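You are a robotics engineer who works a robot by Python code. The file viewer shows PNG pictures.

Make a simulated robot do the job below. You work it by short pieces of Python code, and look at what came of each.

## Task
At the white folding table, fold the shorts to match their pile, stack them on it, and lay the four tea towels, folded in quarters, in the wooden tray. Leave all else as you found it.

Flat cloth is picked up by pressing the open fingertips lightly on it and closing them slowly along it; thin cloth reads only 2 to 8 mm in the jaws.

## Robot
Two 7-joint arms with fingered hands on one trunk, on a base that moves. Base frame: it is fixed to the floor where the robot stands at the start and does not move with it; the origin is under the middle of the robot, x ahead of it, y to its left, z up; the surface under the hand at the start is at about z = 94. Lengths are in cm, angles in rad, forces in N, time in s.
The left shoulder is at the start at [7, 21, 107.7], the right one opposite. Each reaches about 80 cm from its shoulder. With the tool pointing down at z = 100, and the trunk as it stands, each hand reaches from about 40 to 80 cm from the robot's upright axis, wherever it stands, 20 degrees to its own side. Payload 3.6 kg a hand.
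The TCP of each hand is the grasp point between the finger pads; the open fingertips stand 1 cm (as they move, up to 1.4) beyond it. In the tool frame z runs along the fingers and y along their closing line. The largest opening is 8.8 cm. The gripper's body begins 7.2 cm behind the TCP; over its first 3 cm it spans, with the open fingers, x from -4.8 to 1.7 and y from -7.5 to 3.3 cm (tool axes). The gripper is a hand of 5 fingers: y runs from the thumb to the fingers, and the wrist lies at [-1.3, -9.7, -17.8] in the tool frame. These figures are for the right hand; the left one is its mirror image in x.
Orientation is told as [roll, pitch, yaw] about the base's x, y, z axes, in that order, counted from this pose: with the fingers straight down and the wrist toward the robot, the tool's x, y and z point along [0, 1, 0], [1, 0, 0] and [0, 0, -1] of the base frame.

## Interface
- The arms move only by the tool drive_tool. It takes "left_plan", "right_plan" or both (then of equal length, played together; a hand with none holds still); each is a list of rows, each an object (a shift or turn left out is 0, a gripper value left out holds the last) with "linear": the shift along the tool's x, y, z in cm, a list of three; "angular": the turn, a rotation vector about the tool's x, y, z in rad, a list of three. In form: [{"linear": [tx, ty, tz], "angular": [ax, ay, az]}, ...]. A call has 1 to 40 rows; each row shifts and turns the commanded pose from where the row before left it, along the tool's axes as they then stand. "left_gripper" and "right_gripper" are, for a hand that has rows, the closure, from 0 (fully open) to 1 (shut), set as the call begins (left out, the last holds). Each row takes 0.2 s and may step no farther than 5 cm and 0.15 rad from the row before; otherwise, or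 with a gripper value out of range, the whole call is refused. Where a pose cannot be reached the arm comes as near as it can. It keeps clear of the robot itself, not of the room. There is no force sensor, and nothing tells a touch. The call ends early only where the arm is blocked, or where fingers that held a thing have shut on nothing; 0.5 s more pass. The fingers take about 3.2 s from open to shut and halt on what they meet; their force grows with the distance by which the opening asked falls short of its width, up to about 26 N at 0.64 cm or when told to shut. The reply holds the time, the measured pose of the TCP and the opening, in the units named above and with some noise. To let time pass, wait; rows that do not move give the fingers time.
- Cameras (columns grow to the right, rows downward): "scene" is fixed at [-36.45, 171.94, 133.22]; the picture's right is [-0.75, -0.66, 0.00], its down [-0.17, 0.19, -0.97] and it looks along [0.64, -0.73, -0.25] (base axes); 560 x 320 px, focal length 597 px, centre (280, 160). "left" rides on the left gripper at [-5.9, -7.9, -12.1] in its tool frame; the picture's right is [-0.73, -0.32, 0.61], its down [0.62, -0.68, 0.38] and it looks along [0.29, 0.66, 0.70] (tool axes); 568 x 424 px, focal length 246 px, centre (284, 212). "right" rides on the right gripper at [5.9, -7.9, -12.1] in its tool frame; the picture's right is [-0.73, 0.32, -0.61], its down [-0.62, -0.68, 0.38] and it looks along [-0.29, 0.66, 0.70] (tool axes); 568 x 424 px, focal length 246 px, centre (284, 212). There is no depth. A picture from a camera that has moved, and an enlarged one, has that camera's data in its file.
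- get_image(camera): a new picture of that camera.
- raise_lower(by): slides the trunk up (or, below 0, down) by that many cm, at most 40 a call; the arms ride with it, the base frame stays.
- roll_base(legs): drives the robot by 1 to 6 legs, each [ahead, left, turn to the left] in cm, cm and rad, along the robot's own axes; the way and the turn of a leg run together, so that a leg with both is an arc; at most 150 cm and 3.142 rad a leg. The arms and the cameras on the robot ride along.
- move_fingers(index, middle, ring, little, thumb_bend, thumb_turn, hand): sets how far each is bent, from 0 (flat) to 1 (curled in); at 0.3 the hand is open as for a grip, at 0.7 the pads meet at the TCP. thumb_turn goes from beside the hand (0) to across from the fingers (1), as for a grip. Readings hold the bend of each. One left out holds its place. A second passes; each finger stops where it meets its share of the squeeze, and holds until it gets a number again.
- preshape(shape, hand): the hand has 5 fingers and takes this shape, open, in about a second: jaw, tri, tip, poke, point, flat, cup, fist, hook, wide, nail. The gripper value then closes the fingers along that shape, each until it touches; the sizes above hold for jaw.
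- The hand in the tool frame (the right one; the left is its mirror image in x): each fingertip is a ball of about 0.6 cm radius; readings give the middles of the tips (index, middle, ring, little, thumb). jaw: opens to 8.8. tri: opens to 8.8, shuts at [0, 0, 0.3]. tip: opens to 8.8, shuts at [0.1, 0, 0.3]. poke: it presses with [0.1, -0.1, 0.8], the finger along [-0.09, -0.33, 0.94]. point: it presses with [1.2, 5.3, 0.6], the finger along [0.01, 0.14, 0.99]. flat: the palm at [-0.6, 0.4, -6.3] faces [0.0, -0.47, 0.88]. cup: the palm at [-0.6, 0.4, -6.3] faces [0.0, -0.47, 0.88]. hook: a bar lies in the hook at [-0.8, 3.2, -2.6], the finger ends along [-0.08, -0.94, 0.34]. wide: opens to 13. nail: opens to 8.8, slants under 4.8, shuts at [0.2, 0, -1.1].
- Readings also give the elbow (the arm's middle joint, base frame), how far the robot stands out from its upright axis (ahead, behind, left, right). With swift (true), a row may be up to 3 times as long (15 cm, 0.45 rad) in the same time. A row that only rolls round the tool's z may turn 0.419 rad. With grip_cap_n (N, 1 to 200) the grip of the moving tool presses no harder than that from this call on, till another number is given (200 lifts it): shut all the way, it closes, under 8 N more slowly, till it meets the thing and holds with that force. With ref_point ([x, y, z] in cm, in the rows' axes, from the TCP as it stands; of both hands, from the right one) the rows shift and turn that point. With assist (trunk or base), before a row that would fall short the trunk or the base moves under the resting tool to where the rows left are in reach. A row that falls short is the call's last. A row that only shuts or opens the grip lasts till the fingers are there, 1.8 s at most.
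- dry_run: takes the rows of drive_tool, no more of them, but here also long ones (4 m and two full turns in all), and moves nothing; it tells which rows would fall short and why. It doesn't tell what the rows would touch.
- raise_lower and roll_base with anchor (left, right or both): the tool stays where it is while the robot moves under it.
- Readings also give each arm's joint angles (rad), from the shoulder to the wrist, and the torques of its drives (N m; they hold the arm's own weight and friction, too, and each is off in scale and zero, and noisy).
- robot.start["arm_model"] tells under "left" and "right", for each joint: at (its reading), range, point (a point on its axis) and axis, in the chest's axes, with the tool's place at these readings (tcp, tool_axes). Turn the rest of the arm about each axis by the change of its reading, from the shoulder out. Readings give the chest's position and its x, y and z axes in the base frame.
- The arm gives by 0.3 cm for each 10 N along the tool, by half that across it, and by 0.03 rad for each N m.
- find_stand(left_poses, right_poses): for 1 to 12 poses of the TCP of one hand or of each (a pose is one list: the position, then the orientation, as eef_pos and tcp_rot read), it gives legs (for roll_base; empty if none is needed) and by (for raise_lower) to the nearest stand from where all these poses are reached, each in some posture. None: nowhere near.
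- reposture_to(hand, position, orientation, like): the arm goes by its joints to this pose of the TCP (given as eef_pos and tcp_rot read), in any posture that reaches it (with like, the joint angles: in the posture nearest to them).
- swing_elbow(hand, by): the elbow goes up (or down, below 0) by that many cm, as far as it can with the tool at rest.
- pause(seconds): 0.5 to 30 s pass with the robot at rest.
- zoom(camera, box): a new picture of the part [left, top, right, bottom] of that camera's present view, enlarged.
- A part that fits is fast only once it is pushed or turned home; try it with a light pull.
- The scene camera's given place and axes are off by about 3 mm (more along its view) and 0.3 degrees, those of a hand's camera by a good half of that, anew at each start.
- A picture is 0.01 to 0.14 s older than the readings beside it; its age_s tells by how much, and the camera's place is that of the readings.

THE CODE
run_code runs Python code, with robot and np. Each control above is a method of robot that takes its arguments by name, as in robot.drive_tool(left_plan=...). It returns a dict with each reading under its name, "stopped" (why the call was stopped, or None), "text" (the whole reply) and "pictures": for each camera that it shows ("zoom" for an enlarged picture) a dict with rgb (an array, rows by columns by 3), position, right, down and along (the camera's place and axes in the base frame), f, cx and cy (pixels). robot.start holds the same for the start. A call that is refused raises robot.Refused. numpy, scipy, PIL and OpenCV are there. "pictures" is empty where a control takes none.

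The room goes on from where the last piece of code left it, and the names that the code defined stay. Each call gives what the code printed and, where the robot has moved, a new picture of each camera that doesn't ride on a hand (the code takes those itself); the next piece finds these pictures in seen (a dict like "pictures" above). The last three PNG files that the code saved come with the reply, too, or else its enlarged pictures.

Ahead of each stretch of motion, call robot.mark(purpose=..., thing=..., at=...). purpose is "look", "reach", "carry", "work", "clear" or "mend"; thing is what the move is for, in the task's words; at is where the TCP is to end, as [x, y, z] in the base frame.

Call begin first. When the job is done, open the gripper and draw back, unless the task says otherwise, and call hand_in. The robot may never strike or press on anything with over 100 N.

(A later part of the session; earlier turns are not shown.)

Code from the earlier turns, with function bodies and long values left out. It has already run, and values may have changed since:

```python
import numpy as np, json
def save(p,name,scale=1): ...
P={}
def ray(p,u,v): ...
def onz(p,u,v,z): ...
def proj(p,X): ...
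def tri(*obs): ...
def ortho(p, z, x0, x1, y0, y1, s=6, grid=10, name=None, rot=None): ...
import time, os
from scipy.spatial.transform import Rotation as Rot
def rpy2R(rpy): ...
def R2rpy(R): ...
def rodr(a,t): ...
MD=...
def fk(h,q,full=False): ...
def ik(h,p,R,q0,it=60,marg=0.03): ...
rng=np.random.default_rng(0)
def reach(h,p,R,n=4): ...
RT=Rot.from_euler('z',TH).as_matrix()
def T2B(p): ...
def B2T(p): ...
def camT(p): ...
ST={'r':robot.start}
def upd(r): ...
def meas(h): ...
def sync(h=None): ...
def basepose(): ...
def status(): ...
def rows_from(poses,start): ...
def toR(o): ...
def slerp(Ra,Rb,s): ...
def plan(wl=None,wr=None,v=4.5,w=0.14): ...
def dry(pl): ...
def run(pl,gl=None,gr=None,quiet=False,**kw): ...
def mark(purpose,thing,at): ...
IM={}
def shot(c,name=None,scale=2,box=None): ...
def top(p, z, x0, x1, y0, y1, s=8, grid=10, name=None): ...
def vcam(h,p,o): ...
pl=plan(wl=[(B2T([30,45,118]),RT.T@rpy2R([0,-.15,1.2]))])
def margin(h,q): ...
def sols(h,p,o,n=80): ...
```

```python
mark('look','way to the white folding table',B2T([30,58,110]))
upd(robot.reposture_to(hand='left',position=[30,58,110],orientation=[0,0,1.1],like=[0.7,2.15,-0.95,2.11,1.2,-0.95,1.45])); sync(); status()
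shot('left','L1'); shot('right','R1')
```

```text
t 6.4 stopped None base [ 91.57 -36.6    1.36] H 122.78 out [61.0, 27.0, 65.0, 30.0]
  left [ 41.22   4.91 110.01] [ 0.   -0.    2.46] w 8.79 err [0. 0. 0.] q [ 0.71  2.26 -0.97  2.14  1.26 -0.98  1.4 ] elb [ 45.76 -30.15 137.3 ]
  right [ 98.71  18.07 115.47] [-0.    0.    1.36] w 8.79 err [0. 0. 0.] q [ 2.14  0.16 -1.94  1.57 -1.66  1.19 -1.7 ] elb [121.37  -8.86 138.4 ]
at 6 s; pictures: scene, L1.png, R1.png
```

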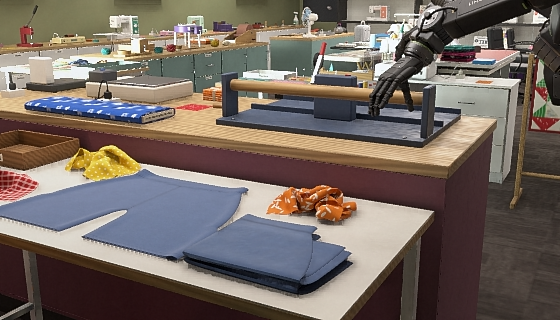

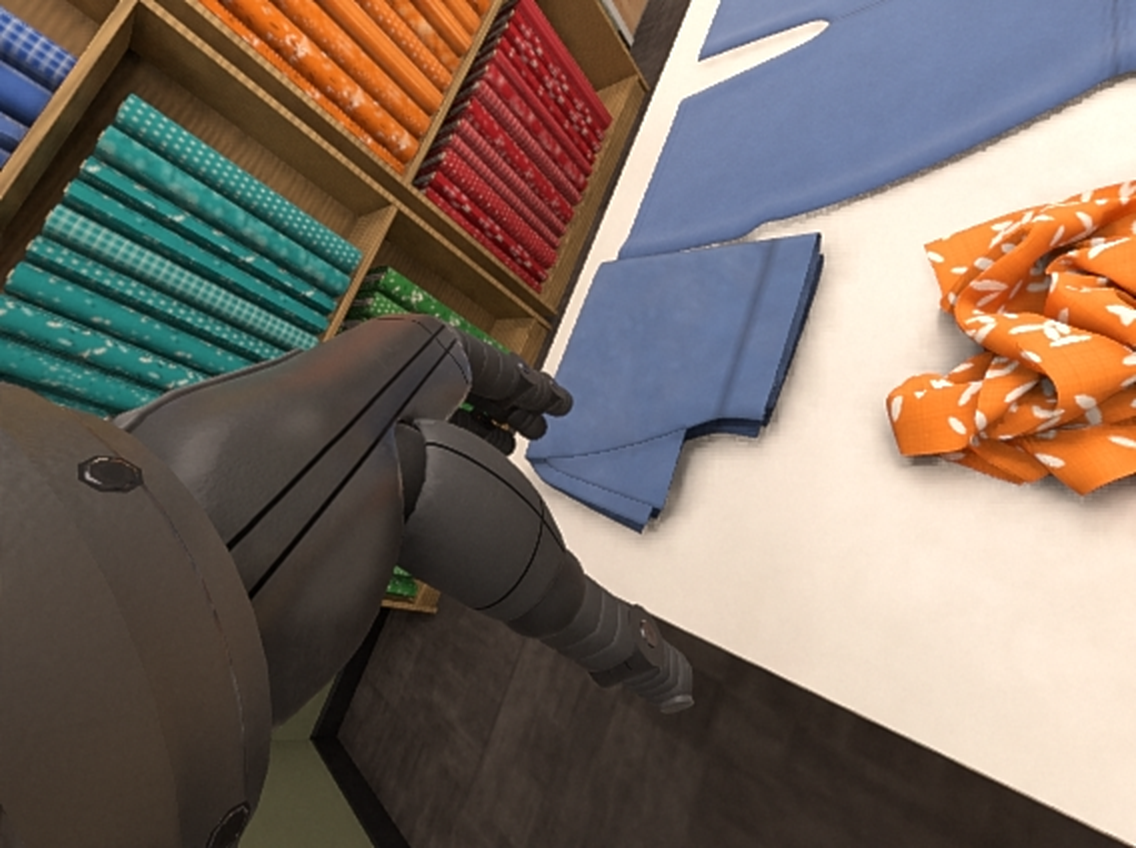

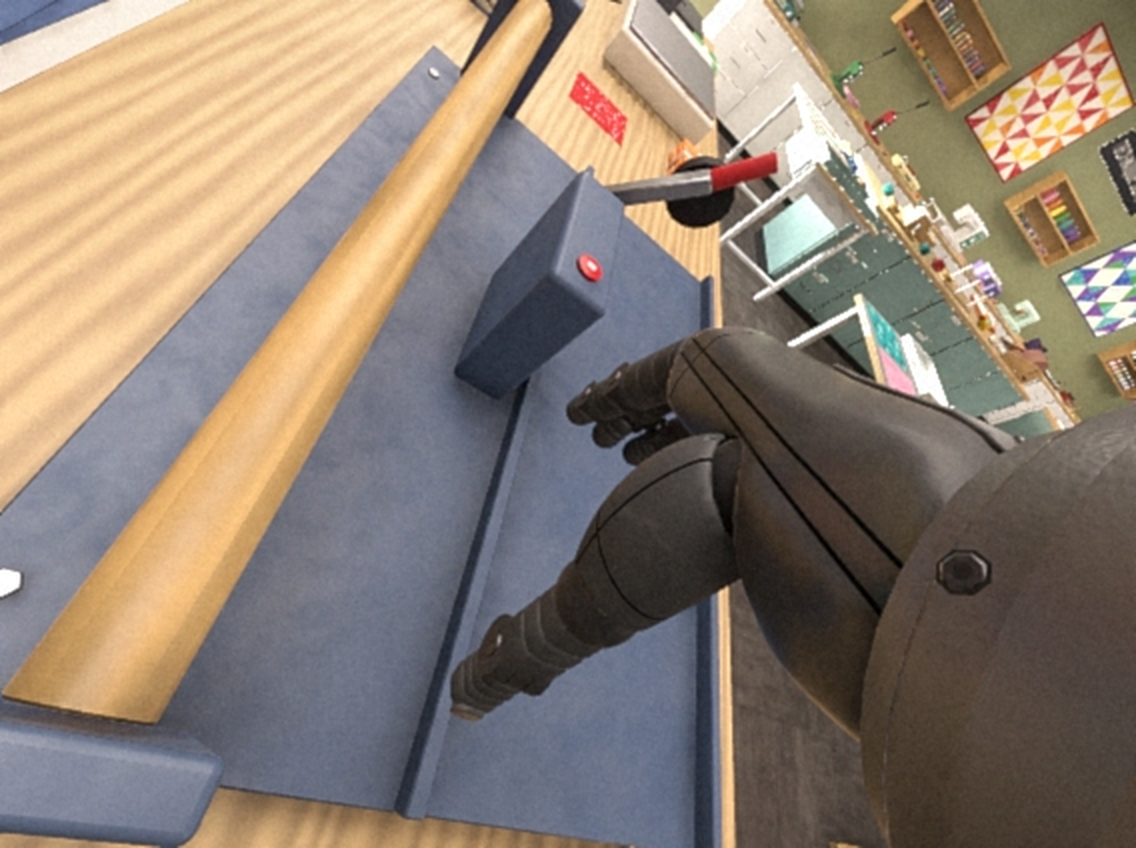

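```python
L=IM['L1']
for n,(u,v) in dict(shelfcorner=(436,612),wallcorner=(337,738),wall2=(412,847),wall1=(400,612),shelfbase1=(552,335),shelfbase2=(645,85),far=(690,0)).items():
    X=onz(L,u/2,v/2,0); print(n,X,T2B(X))
top(L,0,-160,100,-140,240,s=3,grid=20,name='o1')
top(L,80.7,-10,70,-10,80,s=10,name='o2')
```

```text
shelfcorner [-98.8  -41.51   0.  ] [-44.95 185.09   0.  ]
wallcorner [-124.66 -100.46    0.  ] [-108.04  197.9     0.  ]
wall2 [-66.88 -99.75  -0.  ] [-95.14 141.58  -0.  ]
wall1 [-119.34  -49.8     0.  ] [-57.4  203.41   0.  ]
shelfbase1 [-98.1   73.88   0.  ] [ 67.98 208.8    0.  ]
shelfbase2 [-105.31  208.08    0.  ] [197.61 244.21   0.  ]
far [-98.59 257.46   0.  ] [247.3  248.09   0.  ]
at 6 s; pictures: o1.png, o2.png
```

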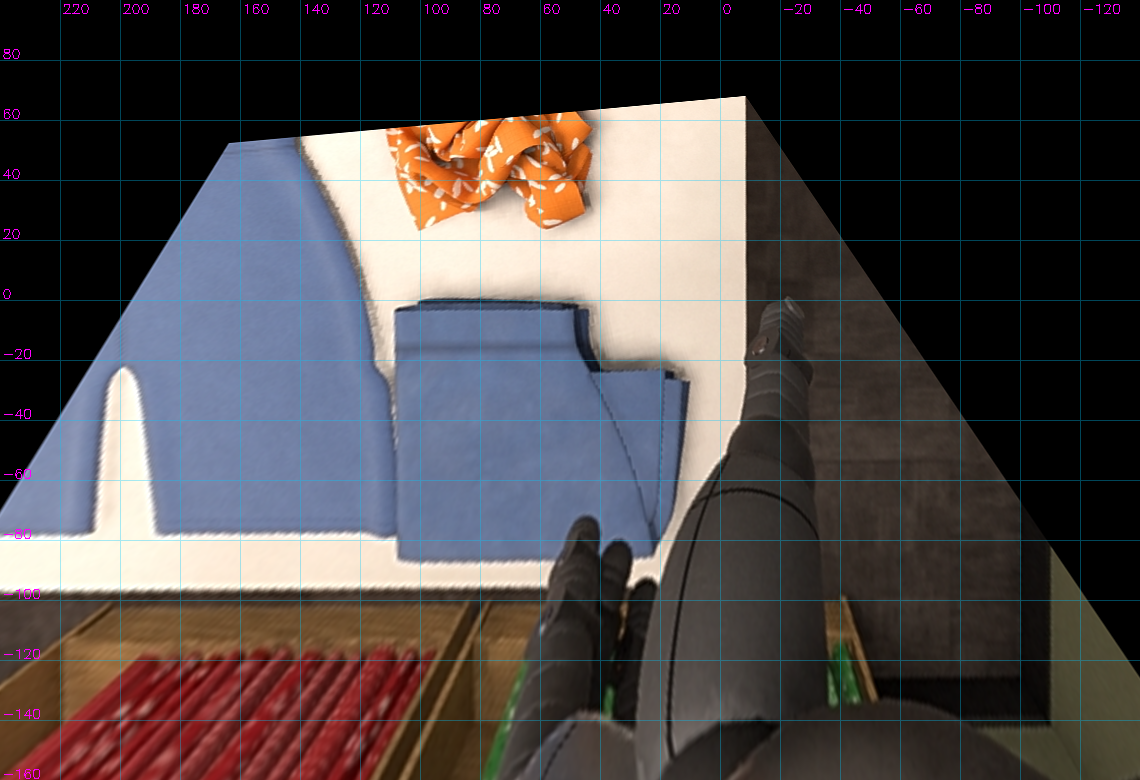

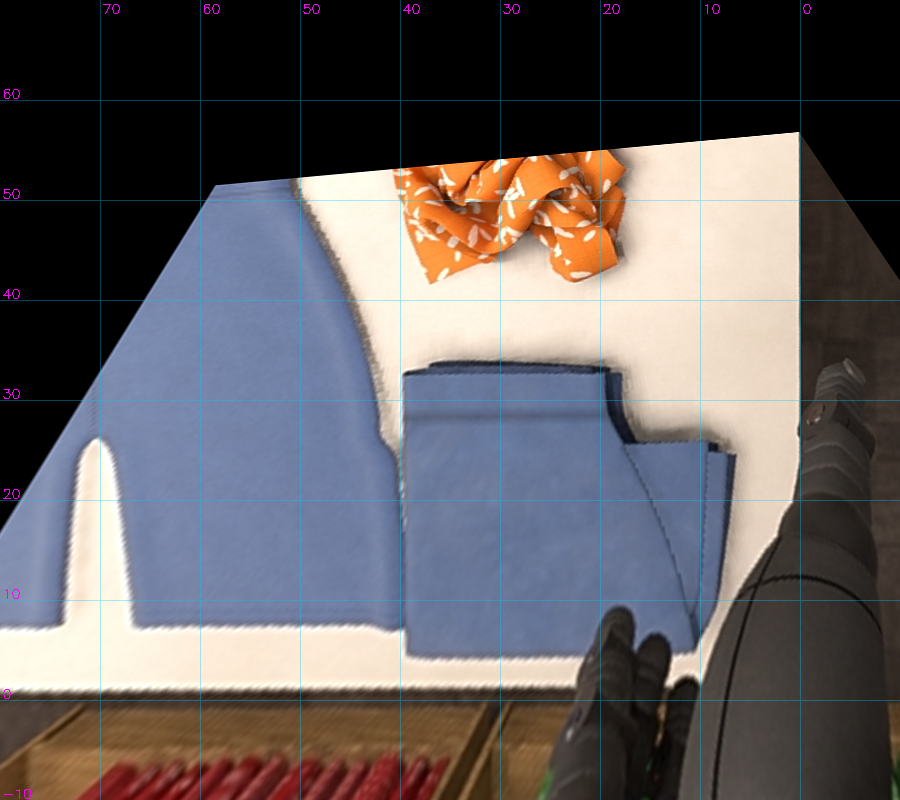

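```python
mark('reach','shorts',[15,72,115])
t0=time.time()
r=upd(robot.roll_base(legs=[[-32.1,76.6,0],[-9.4,22.1,-0.453]])); sync(); status(); print(time.time()-t0)
shot('left','L1'); shot('right','R1')
```

```text
t 13.4 stopped None base [-13.94 -51.6    0.91] H 122.79 out [62.0, 27.0, 65.0, 30.0]
  left [-41.37   7.67 110.05] [ 0.   -0.    2.01] w 8.79 err [0. 0. 0.] q [ 0.71  2.26 -0.97  2.14  1.26 -0.98  1.4 ] elb [-52.54 -25.78 137.3 ]
  right [ 16.13  -5.23 115.47] [0.   0.   0.91] w 8.79 err [0. 0. 0.] q [ 2.14  0.16 -1.94  1.57 -1.66  1.19 -1.7 ] elb [ 24.85 -39.34 138.4 ]
5.611181259155273
at 13 s; pictures: scene, L1.png, R1.png
```

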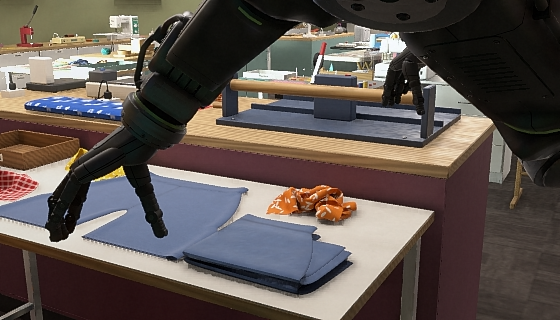

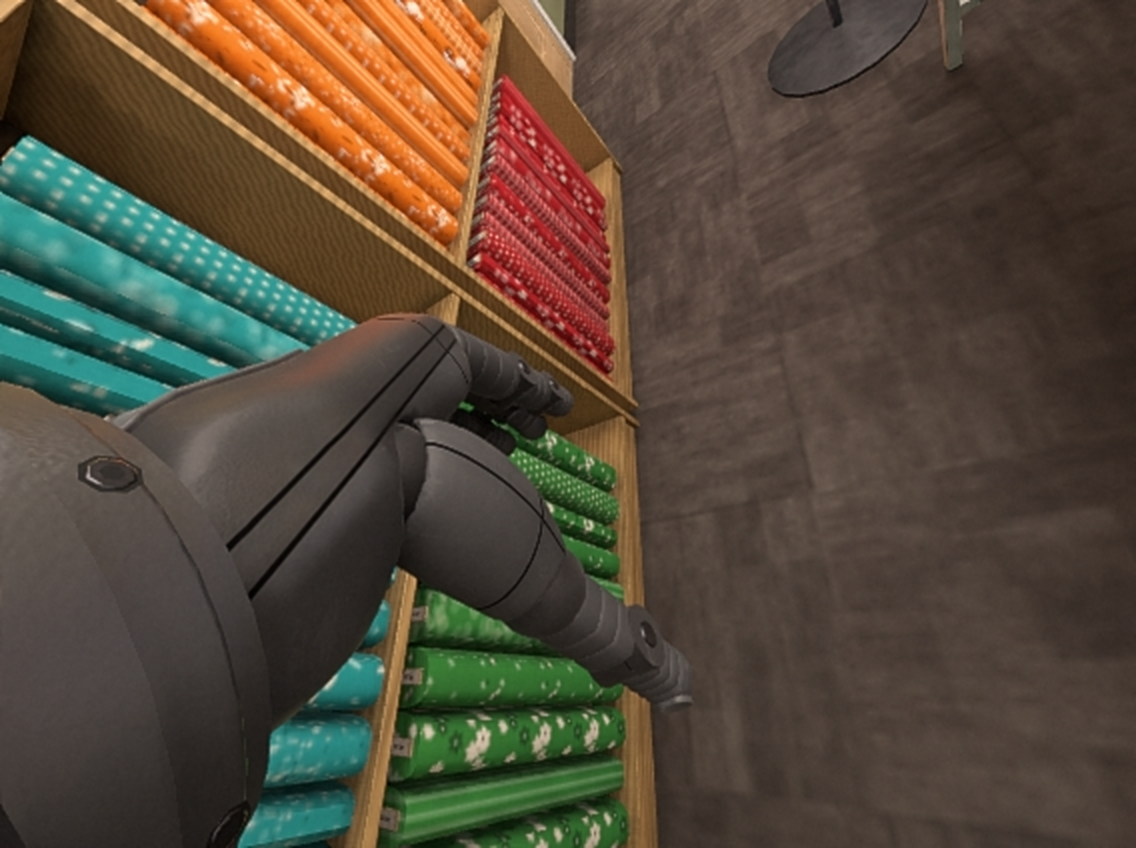

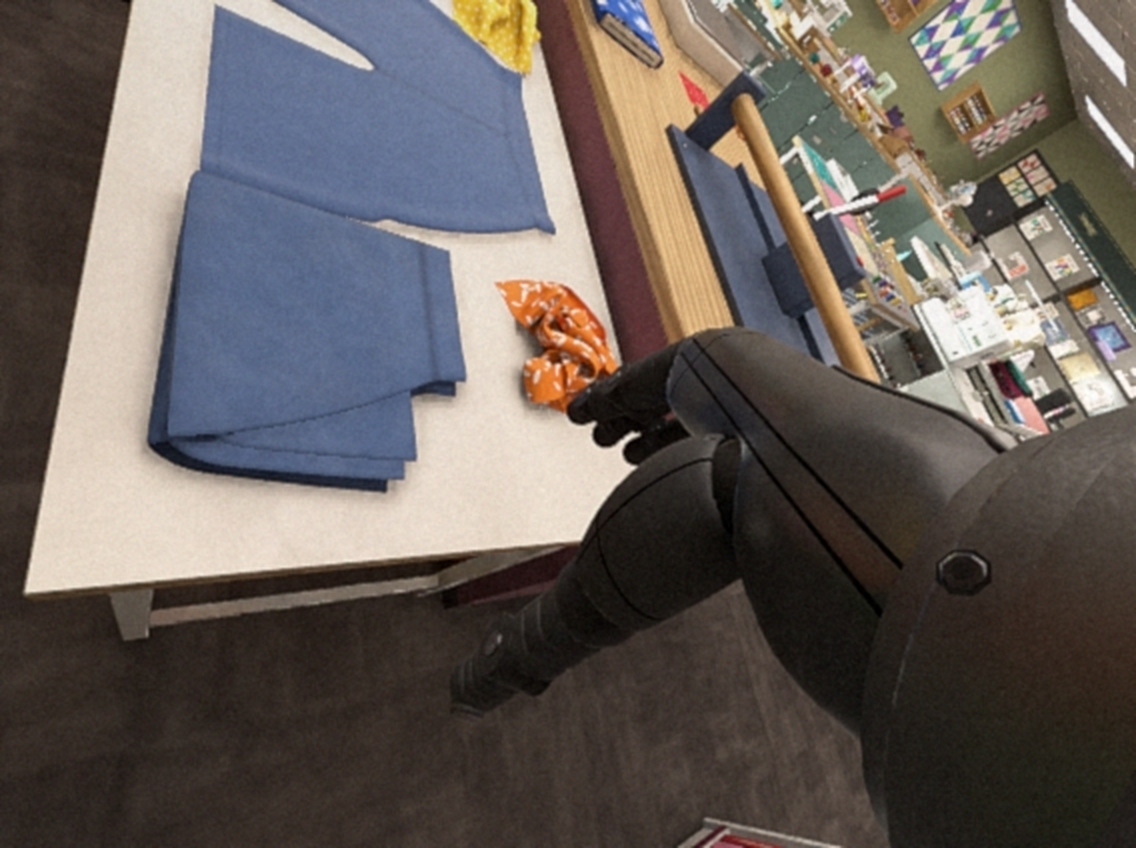

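```python
IM['Ra']=IM['R1']
def twist_to(x,y,th,b=None):
    b=basepose() if b is None else b; c,s=np.cos(b[2]),np.sin(b[2]); d=np.array([c*(x-b[0])+s*(y-b[1]),-s*(x-b[0])+c*(y-b[1])]); w=th-b[2]
    if abs(w)<1e-4: return [float(d[0]),float(d[1]),0.]
    V=np.array([[np.sin(w),-(1-np.cos(w))],[1-np.cos(w),np.sin(w)]])/w; v=np.linalg.solve(V,d); return [float(v[0]),float(v[1]),float(w)]
ST_=camT(P['scene'])
for u,v in [(30,260),(36,315),(410,240),(408,315),(15,312)]:
    o,d=ray(ST_,u,v); print((u,v),[ (o+d*(X-o[0])/d[0]).round() for X in (5,60)])
l1=twist_to(-49,-20,0); l2=twist_to(-40,50,0,b=np.array([-49,-20,0])); print(l1,l2)
r=upd(robot.roll_base(legs=[l1,l2])); sync(); status()
shot('left','L1'); shot('right','R1')
```

```text
(30, 260) [array([ 5., 83., 72.]), array([ 60., 157.,  35.])]
(36, 315) [array([ 5., 84., 57.]), array([ 60., 157.,  11.])]
(410, 240) [array([  5., -11.,  96.]), array([60.,  5., 74.])]
(408, 315) [array([  5., -11.,  83.]), array([60.,  4., 52.])]
(15, 312) [array([ 5., 92., 56.]), array([ 60., 170.,   9.])]
[-18.188384835258926, 45.36110888317504, -0.9117963267948967] [9.0, 70.0, 0.0]
t 20.7 stopped None base [-40.83  52.44   0.01] H 122.79 out [61.0, 27.0, 65.0, 30.0]
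  left [-11.51 110.39 110.1 ] [-0.  -0.   1.1] w 8.79 err [0. 0. 0.] q [ 0.71  2.26 -0.97  2.14  1.26 -0.98  1.4 ] elb [-44.67  98.57 137.3 ]
  right [ 13.91  57.21 115.5 ] [0.   0.   0.01] w 8.79 err [0. 0. 0.] q [ 2.14  0.16 -1.94  1.57 -1.66  1.19 -1.7 ] elb [ -7.47  29.34 138.5 ]
at 21 s; pictures: scene, L1.png, R1.png
```

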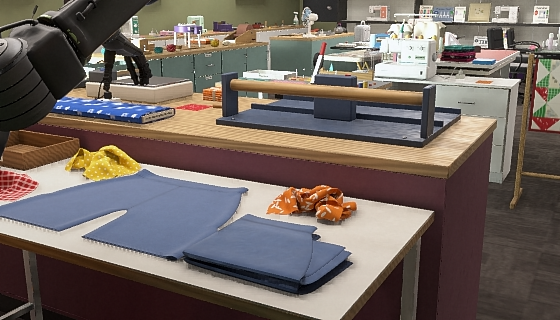

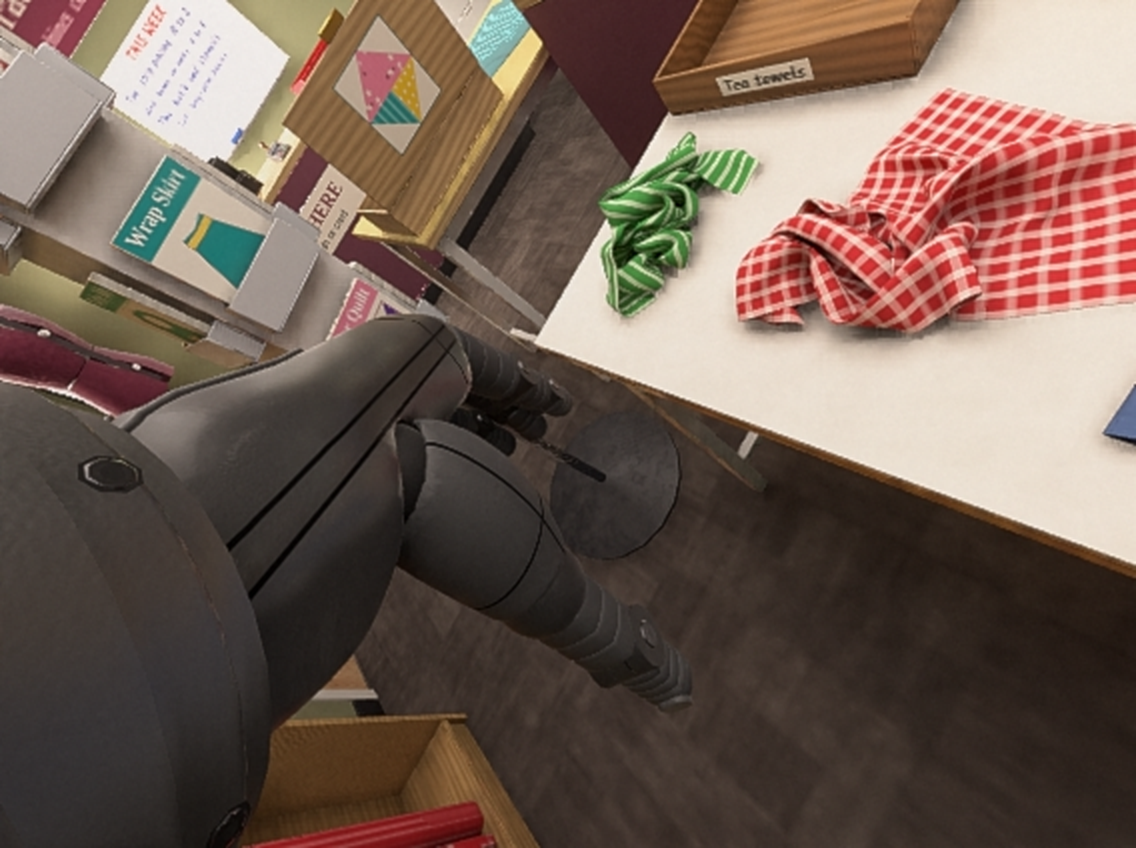

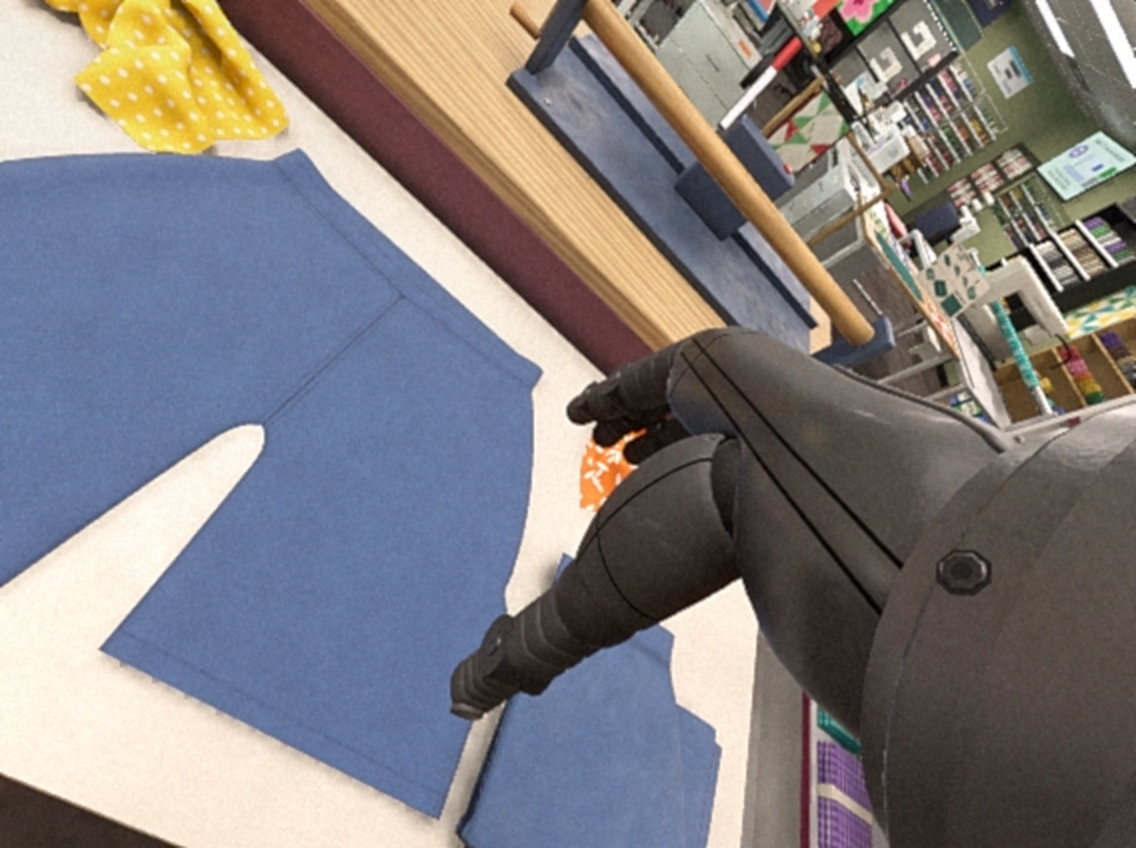

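```python
IM['Lb']=IM['L1'];IM['Rb']=IM['R1']; IM['S0']=camT(P['scene']); IM['L0']=camT(P['left'])
Ra,Rb,Lb,S0=IM['Ra'],IM['Rb'],IM['Lb'],IM['S0']
z0,z1,z2=[camT(P['z%d'%i]) for i in range(3)]; zl=camT(P['zl'])
print('hem inner R',tri((Ra,108,2.5),(Rb,50.5,325),(z1,309/1.5,445/1.5)))
print('crotch',tri((Ra,187,35),(Rb,130,213),(z1,482/1.5,347/1.5)))
print('waist R',tri((Ra,277,116.5),(Rb,271.5,186),(z2,415/1.5,151/1.5)))
print('waist L',tri((Rb,150,74.5),(z1,552/1.5,186/1.5)))
print('seam T',tri((Rb,201.5,148),(z1,684/1.5,254/1.5)))
print('orange corner',tri((Ra,248,141),(z0,405/1.5,92/1.5),(L,463/1,122.5)))
print('pile top back left',tri((Ra,224,125),(z0,333/1.5,91/1.5),(L,410,116.5)))
print('pile top back right',tri((Ra,233,190),(z0,602/1.5,146/1.5),(L,382,210)))
print('pile top front left',tri((Ra,98,85),(z0,87/1.5,236/1.5),(L,302,131)))
print('pile top front right',tri((Ra,84,218),(z0,533/1.5,347/1.5)))
print('pile hem corner',tri((Ra,208,230),(z0,711/1.5,221/1.5),(L,334,254)))
print('tray front right bottom',tri((Lb,457,38),(z1,95/1.5,193/1.5),(zl,519/2,451/2)))
print('tray front left bottom',tri((Lb,334,57),(zl,448/2,403/2)))
print('tray front left top',tri((Lb,327,40),(zl,421/2,320/2)))
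print('tray back right top',tri((z1,301/1.5,71/1.5),(zl,619/2,157/2)))
print('tray back left top',tri((z1,73/1.5,38/1.5),(zl,567/2,110/2)))
print('tray front right top',tri((z1,91/1.5,126/1.5),(zl,481/2,355/2)))
print('table FL',onz(Lb,267,171,80.5),'dress form',onz(Lb,305,243,1),onz(Lb,338,235,1),onz(Lb,305,279,1),'leg',onz(Lb,381,245,0))
top(Lb,80.5,-10,70,90,175,s=10,name='o1'); top(Rb,80.5,-5,70,0,120,s=10,name='o2');top(Ra,80.5,-5,70,-5,120,s=10,name='o3');
```

```text
hem inner R (array([ 7.15, 66.78, 80.49]), [0.62, 0.12, 0.61])
crotch (array([25.89, 70.31, 80.29]), [0.66, 0.26, 0.66])
waist R (array([54.34, 50.6 , 81.28]), [0.54, 0.3, 0.64])
waist L (array([52.73, 88.03, 83.4 ]), [0.22, 0.22])
seam T (array([47.3 , 70.02, 81.83]), [0.01, 0.01])
orange corner (array([41.55, 37.16, 80.43]), [0.56, 0.54, 0.11])
pile top back left (array([33.34, 37.88, 82.8 ]), [0.64, 0.61, 0.24])
pile top back right (array([33.45, 18.84, 82.71]), [0.49, 0.44, 0.24])
pile top front left (array([ 7.14, 37.45, 82.92]), [0.51, 0.42, 0.21])
pile top front right (array([ 6.7 ,  9.76, 83.37]), [0.24, 0.24])
pile hem corner (array([26.95,  9.1 , 82.16]), [0.64, 0.49, 0.39])
tray front right bottom (array([ 39.07, 126.17,  80.52]), [0.11, 0.61, 0.6])
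tray front left bottom (array([ 35.16, 153.96,  82.19]), [1.57, 1.57])
tray front left top (array([ 39.12, 157.35,  85.97]), [0.3, 0.3])
tray back right top (array([ 62.48, 126.38,  86.47]), [0.64, 0.64])
tray back left top (array([ 62.86, 158.55,  86.18]), [0.77, 0.77])
tray front right top (array([ 43.07, 131.28,  85.2 ]), [0.27, 0.27])
table FL [  0.4  158.36  80.5 ] dress form [-14.42 195.75   1.  ] [ -0.62 178.11   1.  ] [-32.1  182.61   1.  ] leg [  4.89 154.15   0.  ]
at 21 s; pictures: o1.png, o2.png, o3.png
```

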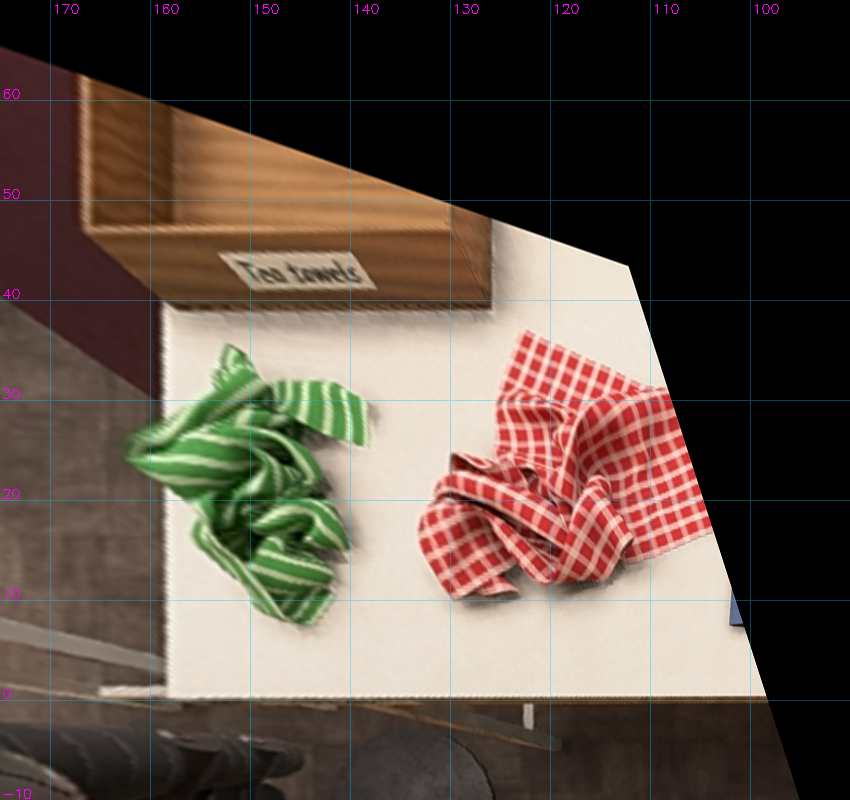

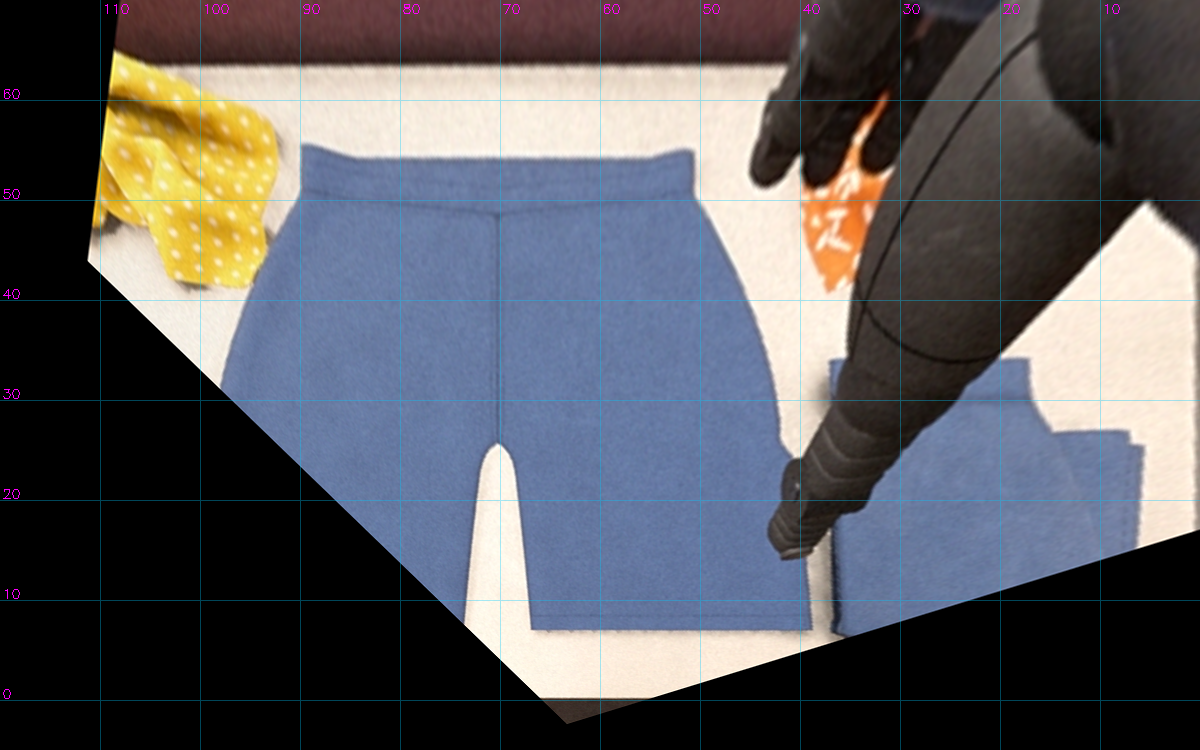

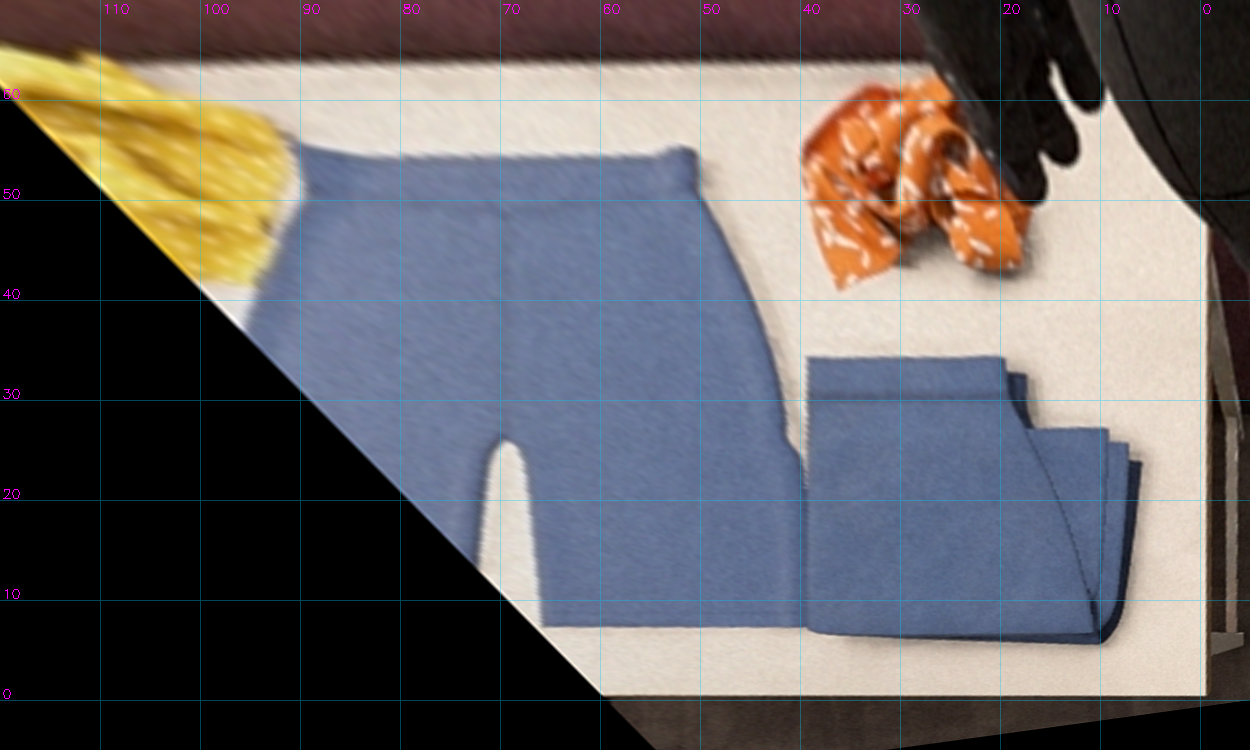

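```python
def toChest(p,R,b=None,H=None):
    b=basepose() if b is None else np.array(b,float); H=ST['r']['chest position'][2] if H is None else H
    Rb=Rot.from_euler('z',b[2]).as_matrix(); return Rb.T@(np.array(p,float)-[b[0],b[1],H])-[.25,.15,0],Rb.T@toR(R)
for p,o in [([42,20,-18],[0,0,-1.4]),([35,-5,-32],[0,0,-1.57]),([31,-10,-32],[0,0,-1.57]),([66,15,-30],[0,0,-1.0]),([66,15,-30],[0,0,-1.57])]:
    print(p,o)
    for q in sols('left',p,o)[:5]: print('  ',q,round(margin('left',q).min(),2),fk('left',q,True)[2][3])
```

```text
[42, 20, -18] [0, 0, -1.4]
   [ 1.73  1.24 -1.77  2.06  2.01 -0.99 -0.72] 0.43 [19.52 48.88  1.57]
   [-0.73  2.13  0.51  2.05 -0.71  0.68  2.11] 0.43 [20.33 46.03 11.58]
   [ 2.09  1.18 -2.2   2.05 -1.    0.86  2.33] 0.37 [19.71 48.28  5.58]
   [ 1.35  1.23 -1.33  2.05 -1.23  1.11  2.48] 0.31 [19.51 48.85 -2.01]
   [ 2.14  1.16 -2.26  2.06  2.17 -0.84 -0.83] 0.3 [19.75 48.12  6.28]
[35, -5, -32] [0, 0, -1.57]
   [ 1.14  0.52 -1.59  2.03  1.17 -0.88 -0.06] 0.48 [ 32.27  33.58 -11.75]
   [ 1.75  0.3  -2.27  2.03 -2.    0.29 -2.74] 0.26 [36.61 27.78  3.74]
   [ 0.71  0.44 -1.13  2.03  1.04 -1.24 -0.27] 0.17 [ 26.7   31.55 -20.9 ]
   [ 1.91  0.14 -2.45  2.03  0.43 -0.11  1.26] 0.11 [36.39 23.33  8.33]
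   [ 0.74  0.45 -1.16  2.03 -2.1   1.22  2.89] 0.11 [ 27.13  31.79 -20.36]
[31, -10, -32] [0, 0, -1.57]
   [ 1.33  0.32 -1.84  2.05  1.02 -0.75  0.32] 0.46 [35.78 27.99 -7.65]
   [ 1.58  0.23 -2.07  2.05 -2.17  0.53 -2.58] 0.42 [37.27 25.35 -1.1 ]
   [ 1.77  0.1  -2.26  2.05  0.77 -0.34  0.93] 0.31 [37.3  21.65  4.45]
   [ 1.81  0.07 -2.29  2.05 -2.45  0.31 -2.11] 0.28 [37.16 20.83  5.4 ]
   [ 0.76  0.32 -1.28  2.05  0.91 -1.23 -0.07] 0.18 [ 28.09  27.83 -21.11]
[66, 15, -30] [0, 0, -1.0]
   [ 1.42  0.48 -1.73  0.89  2.09 -0.8  -0.83] 0.61 [34.92 32.55 -4.72]
   [ 1.39  0.48 -1.68  0.89 -1.1   0.82  2.32] 0.59 [34.81 32.59 -5.19]
   [ 1.18  0.46 -1.17  0.89 -1.55  1.02  2.39] 0.4 [33.84 32.01 -9.65]
   [ 1.11  0.42 -0.97  0.89  1.43 -1.1  -0.76] 0.32 [ 33.52  31.2  -11.31]
   [ 0.97  0.28 -0.51  0.89 -2.09  1.29  2.31] 0.13 [ 32.97  27.95 -14.6 ]
[66, 15, -30] [0, 0, -1.57]
at 21 s; pictures: none, as the robot has not moved
```

```python
pl=plan(wl=[([3,77,106],[0,0,-1.3])]); r=dry(pl)
if 'short' not in r['text']:
    mark('reach','shorts',[3,77,106]); run(pl)
    mark('reach','shorts',[2,35,106])
    upd(robot.reposture_to(hand='right',position=list(T2B([2,35,106])),orientation=list(R2rpy(RT@rpy2R([0,0,1.3]))),like=[1.7,1.2,-1.75,2.06,1.9,-0.95,-0.6])); sync(); status()
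    shot('left','L1'); shot('right','R1')
```

```text
18 rows: every row is in reach
left fingertips at the last pose, as now bent (base frame): [[88.0, 108.8, 105.7], [88.6, 107.5, 105.6], [89.2, 106.3, 105.9], [90.0, 105.2, 107.5], [97.0, 113.0, 105.8]]
t 25.1 stopped None base [-40.82  52.43   0.01] H 122.84 out [61.0, 27.0, 57.0, 30.0]
  left [  3.05  77.15 105.9 ] [-0.   0.  -1.3] w 8.79 err [ 0.05  0.15 -0.1 ] q [ 0.93  1.2  -0.76  1.97  1.83 -1.31 -0.65] elb [-22.88 101.43 116.8 ]
  right [ 13.89  57.42 115.5 ] [-0.    0.    0.01] w 8.79 err [-0.02  0.21  0.  ] q [ 2.14  0.16 -1.94  1.58 -1.66  1.19 -1.69] elb [ -7.45  29.44 138.6 ]
t 29.0 stopped None base [-40.82  52.43   0.01] H 122.81 out [50.0, 27.0, 56.0, 55.0]
  left [  3.05  77.04 105.92] [-0.   0.  -1.3] w 8.79 err [0. 0. 0.] q [ 0.93  1.2  -0.76  1.97  1.83 -1.31 -0.65] elb [-22.88 101.43 116.7 ]
  right [  2.11  35.01 105.96] [-0.   0.   1.3] w 8.79 err [0. 0. 0.] q [ 1.74  1.19 -1.74  2.1   1.91 -0.94 -0.49] elb [-19.69   4.05 124.8 ]
at 29 s; pictures: scene, L1.png, R1.png
```

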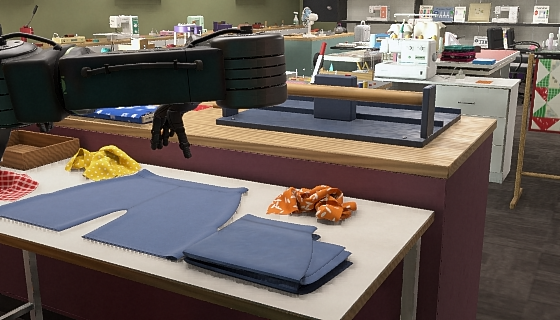

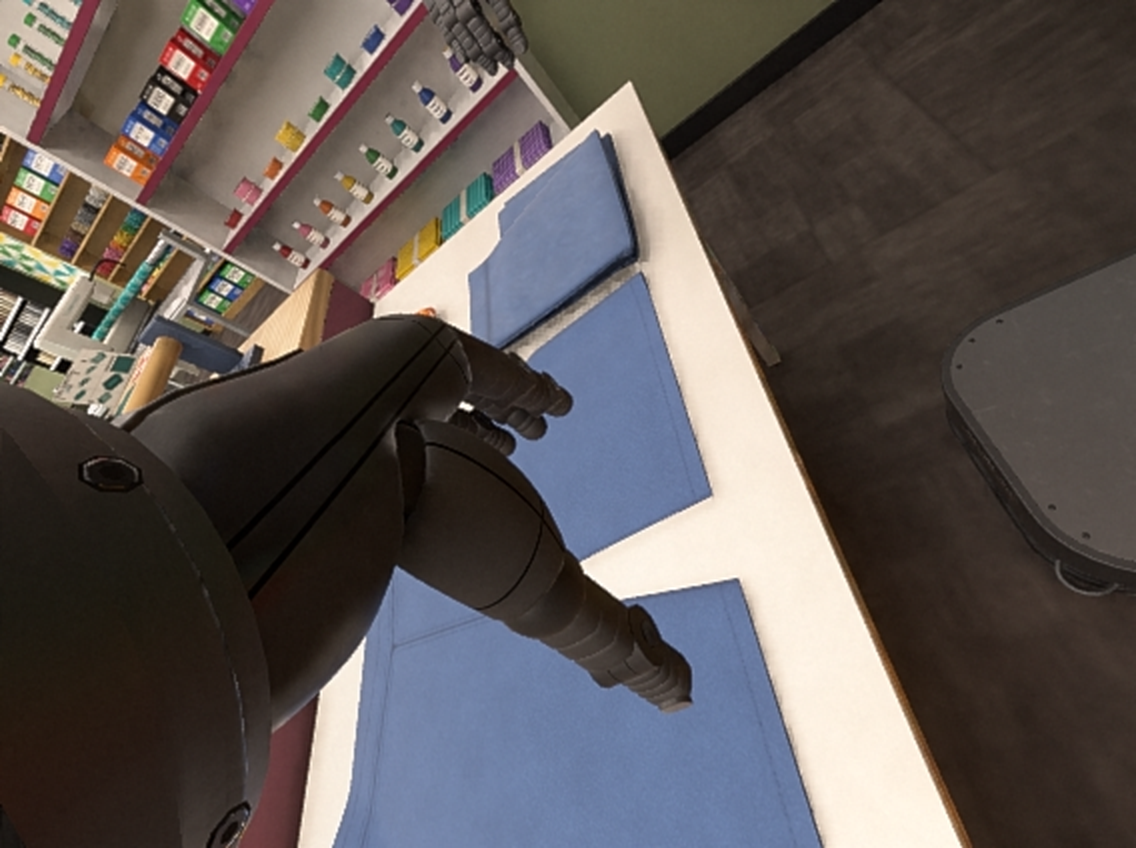

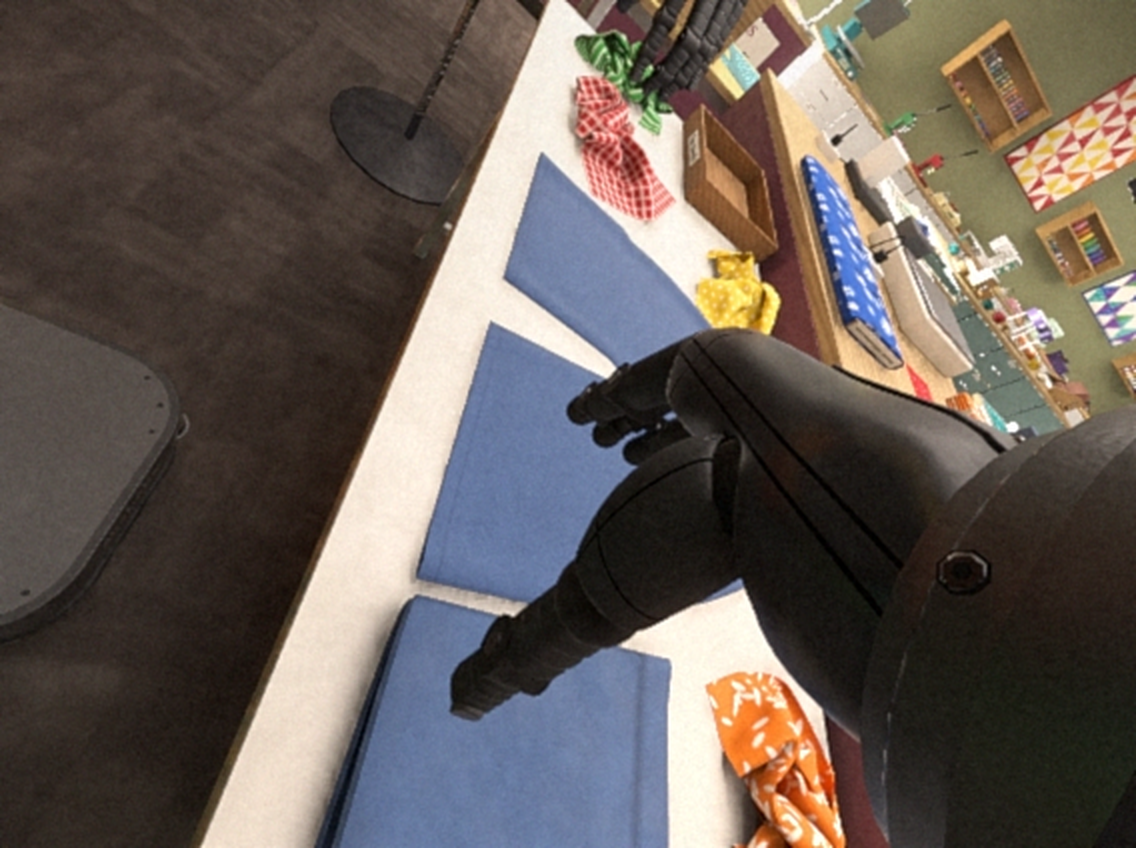

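```python
IM['Lc']=Lc=IM['L1'];IM['Rc']=Rc=IM['R1']
h=lambda p,u,v:(p,u/2,v/2)
print('hem inner R',tri(h(Lc,712,495),h(Rc,492,321)),tri(h(Lc,712,495),h(Rc,492,321),(Rb,50.5,325),(Ra,108,2.5)))
print('hem inner L',tri(h(Lc,738,578),h(Rc,504,277)))
print('hem outer R',tri(h(Lc,642,273),h(Rc,417,578)))
print('hem outer L',tri(h(Lb,1103,433),h(Rc,542,152)))
print('table FR',tri(h(Lc,631,81),h(Ra,24,594)))
print('table FL',tri(h(Lb,534,342),h(Rc,551,0)))
print('pile back left',tri(h(Lc,482,352),h(Rc,670,659)))
print('base screws',tri(h(Lc,1052,507),h(Rc,152,433)),tri(h(Lc,1086,535),h(Rc,161,405)))
for u,v in [(945,400),(990,470),(1050,545),(1000,305),(1130,252)]: print(onz(Lc,u/2,v/2,20)-[-40.8,52.4,0])
top(Lc,80,-5,70,0,120,s=10,name='o2');top(Rc,80,-5,70,20,165,s=8,name='o3');
```

```text
hem inner R (array([ 7.04, 66.67, 80.16]), [0.24, 0.24]) (array([ 7.15, 66.7 , 79.98]), [0.31, 0.22, 0.13, 0.25])
hem inner L (array([ 6.92, 73.63, 80.33]), [0.21, 0.21])
hem outer R (array([ 7.03, 38.71, 80.52]), [0.15, 0.15])
hem outer L (array([  7.46, 102.06,  80.35]), [0.13, 0.13])
table FR (array([ 0.14, -0.57, 80.13]), [0.22, 0.22])
table FL (array([  1.24, 164.  ,  76.37]), [0.17, 0.17])
pile back left (array([30.59, 37.43, 83.58]), [0.79, 0.79])
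base screws (array([-21.53,  62.36,  25.21]), [0.43, 0.43]) (array([-22.66,  66.95,  25.66]), [0.45, 0.45])
[ 21.37 -12.89  20.  ]
[21.66  0.96 20.  ]
[20.73 13.7  20.  ]
[  6.71 -25.79  20.  ]
[-10.33 -25.02  20.  ]
at 29 s; pictures: o2.png, o3.png
```

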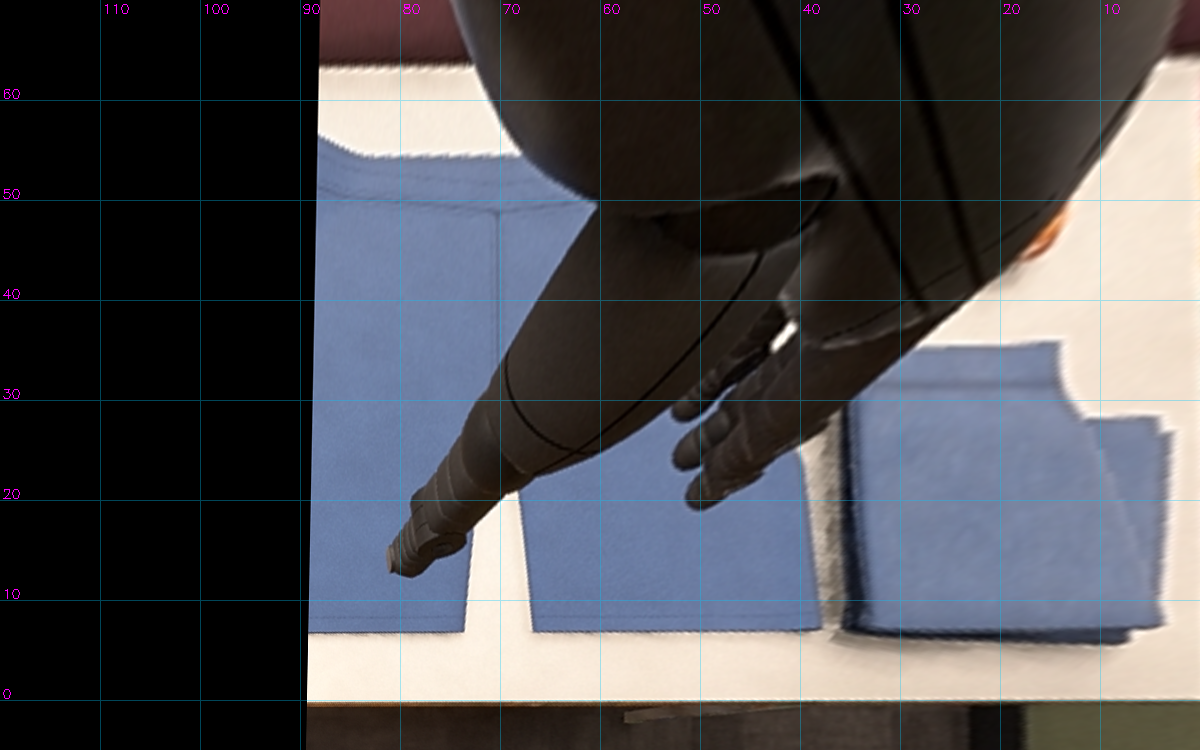

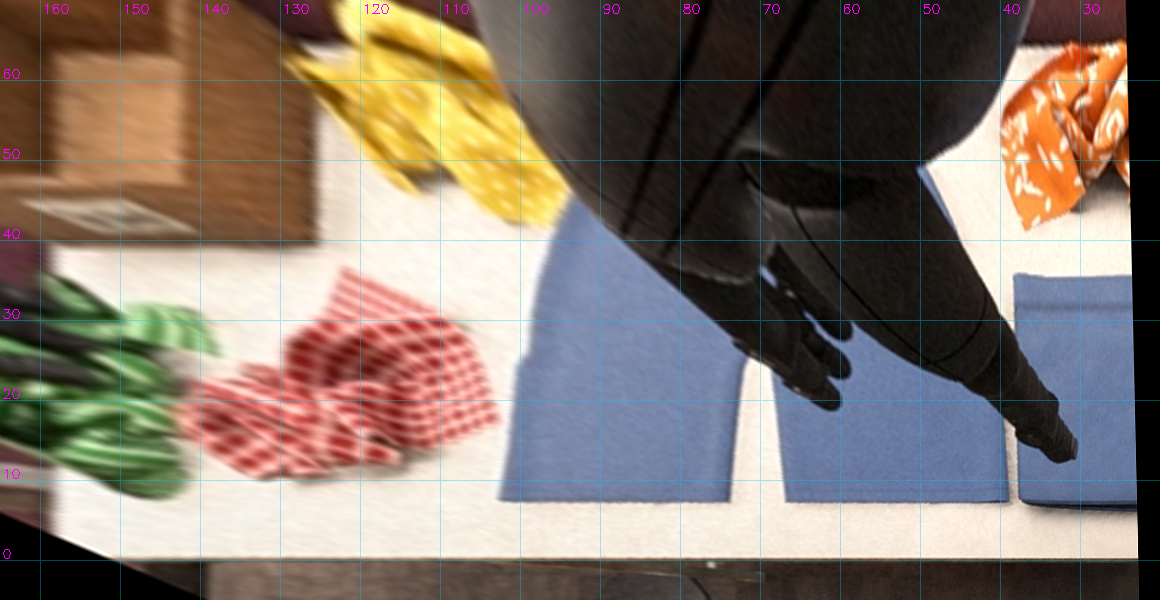

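```python
b=basepose()
for z in [30,50,78]:
    print(z,[(x,proj(Lc,[b[0]+x,b[1],z]).round().tolist(),proj(Rc,[b[0]+x,b[1],z]).round().tolist()) for x in [0,5,10,15,20]])
r=robot.find_stand(left_poses=[list(T2B([52,88,81]))+list(R2rpy(RT@rpy2R([0,0,-1.4])))],right_poses=[list(T2B([10,100,81]))+list(R2rpy(RT@rpy2R([0,0,1.5])))]); print(r['text'])
r=robot.find_stand(left_poses=[list(T2B([62,70,81]))+list(R2rpy(RT@rpy2R([0,0,-1.4])))]); print(r['text'])
r=robot.find_stand(left_poses=[list(T2B([100,70,100]))+list(R2rpy(RT@rpy2R([0,0,0])))]); print(r['text'])
```

```text
30 [(0, [594.0, 187.0], [-45.0, 209.0]), (5, [568.0, 196.0], [-17.0, 218.0]), (10, [543.0, 204.0], [9.0, 226.0]), (15, [521.0, 212.0], [34.0, 234.0]), (20, [500.0, 219.0], [56.0, 241.0])]
50 [(0, [622.0, 140.0], [-81.0, 167.0]), (5, [587.0, 154.0], [-43.0, 180.0]), (10, [556.0, 166.0], [-8.0, 192.0]), (15, [527.0, 177.0], [24.0, 203.0]), (20, [500.0, 187.0], [53.0, 213.0])]
78 [(0, [707.0, -2.0], [-200.0, 26.0]), (5, [644.0, 30.0], [-124.0, 61.0]), (10, [590.0, 58.0], [-59.0, 90.0]), (15, [543.0, 83.0], [-4.0, 115.0]), (20, [502.0, 104.0], [43.0, 137.0])]
legs: [[45.0, 30.0, 0.0]]
by: 0.0
legs: [[37.5, 7.5, 0.0], [0.0, 0.0, -0.524]]
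by: -20.0
legs: None
by: None
at 29 s; pictures: scene
```

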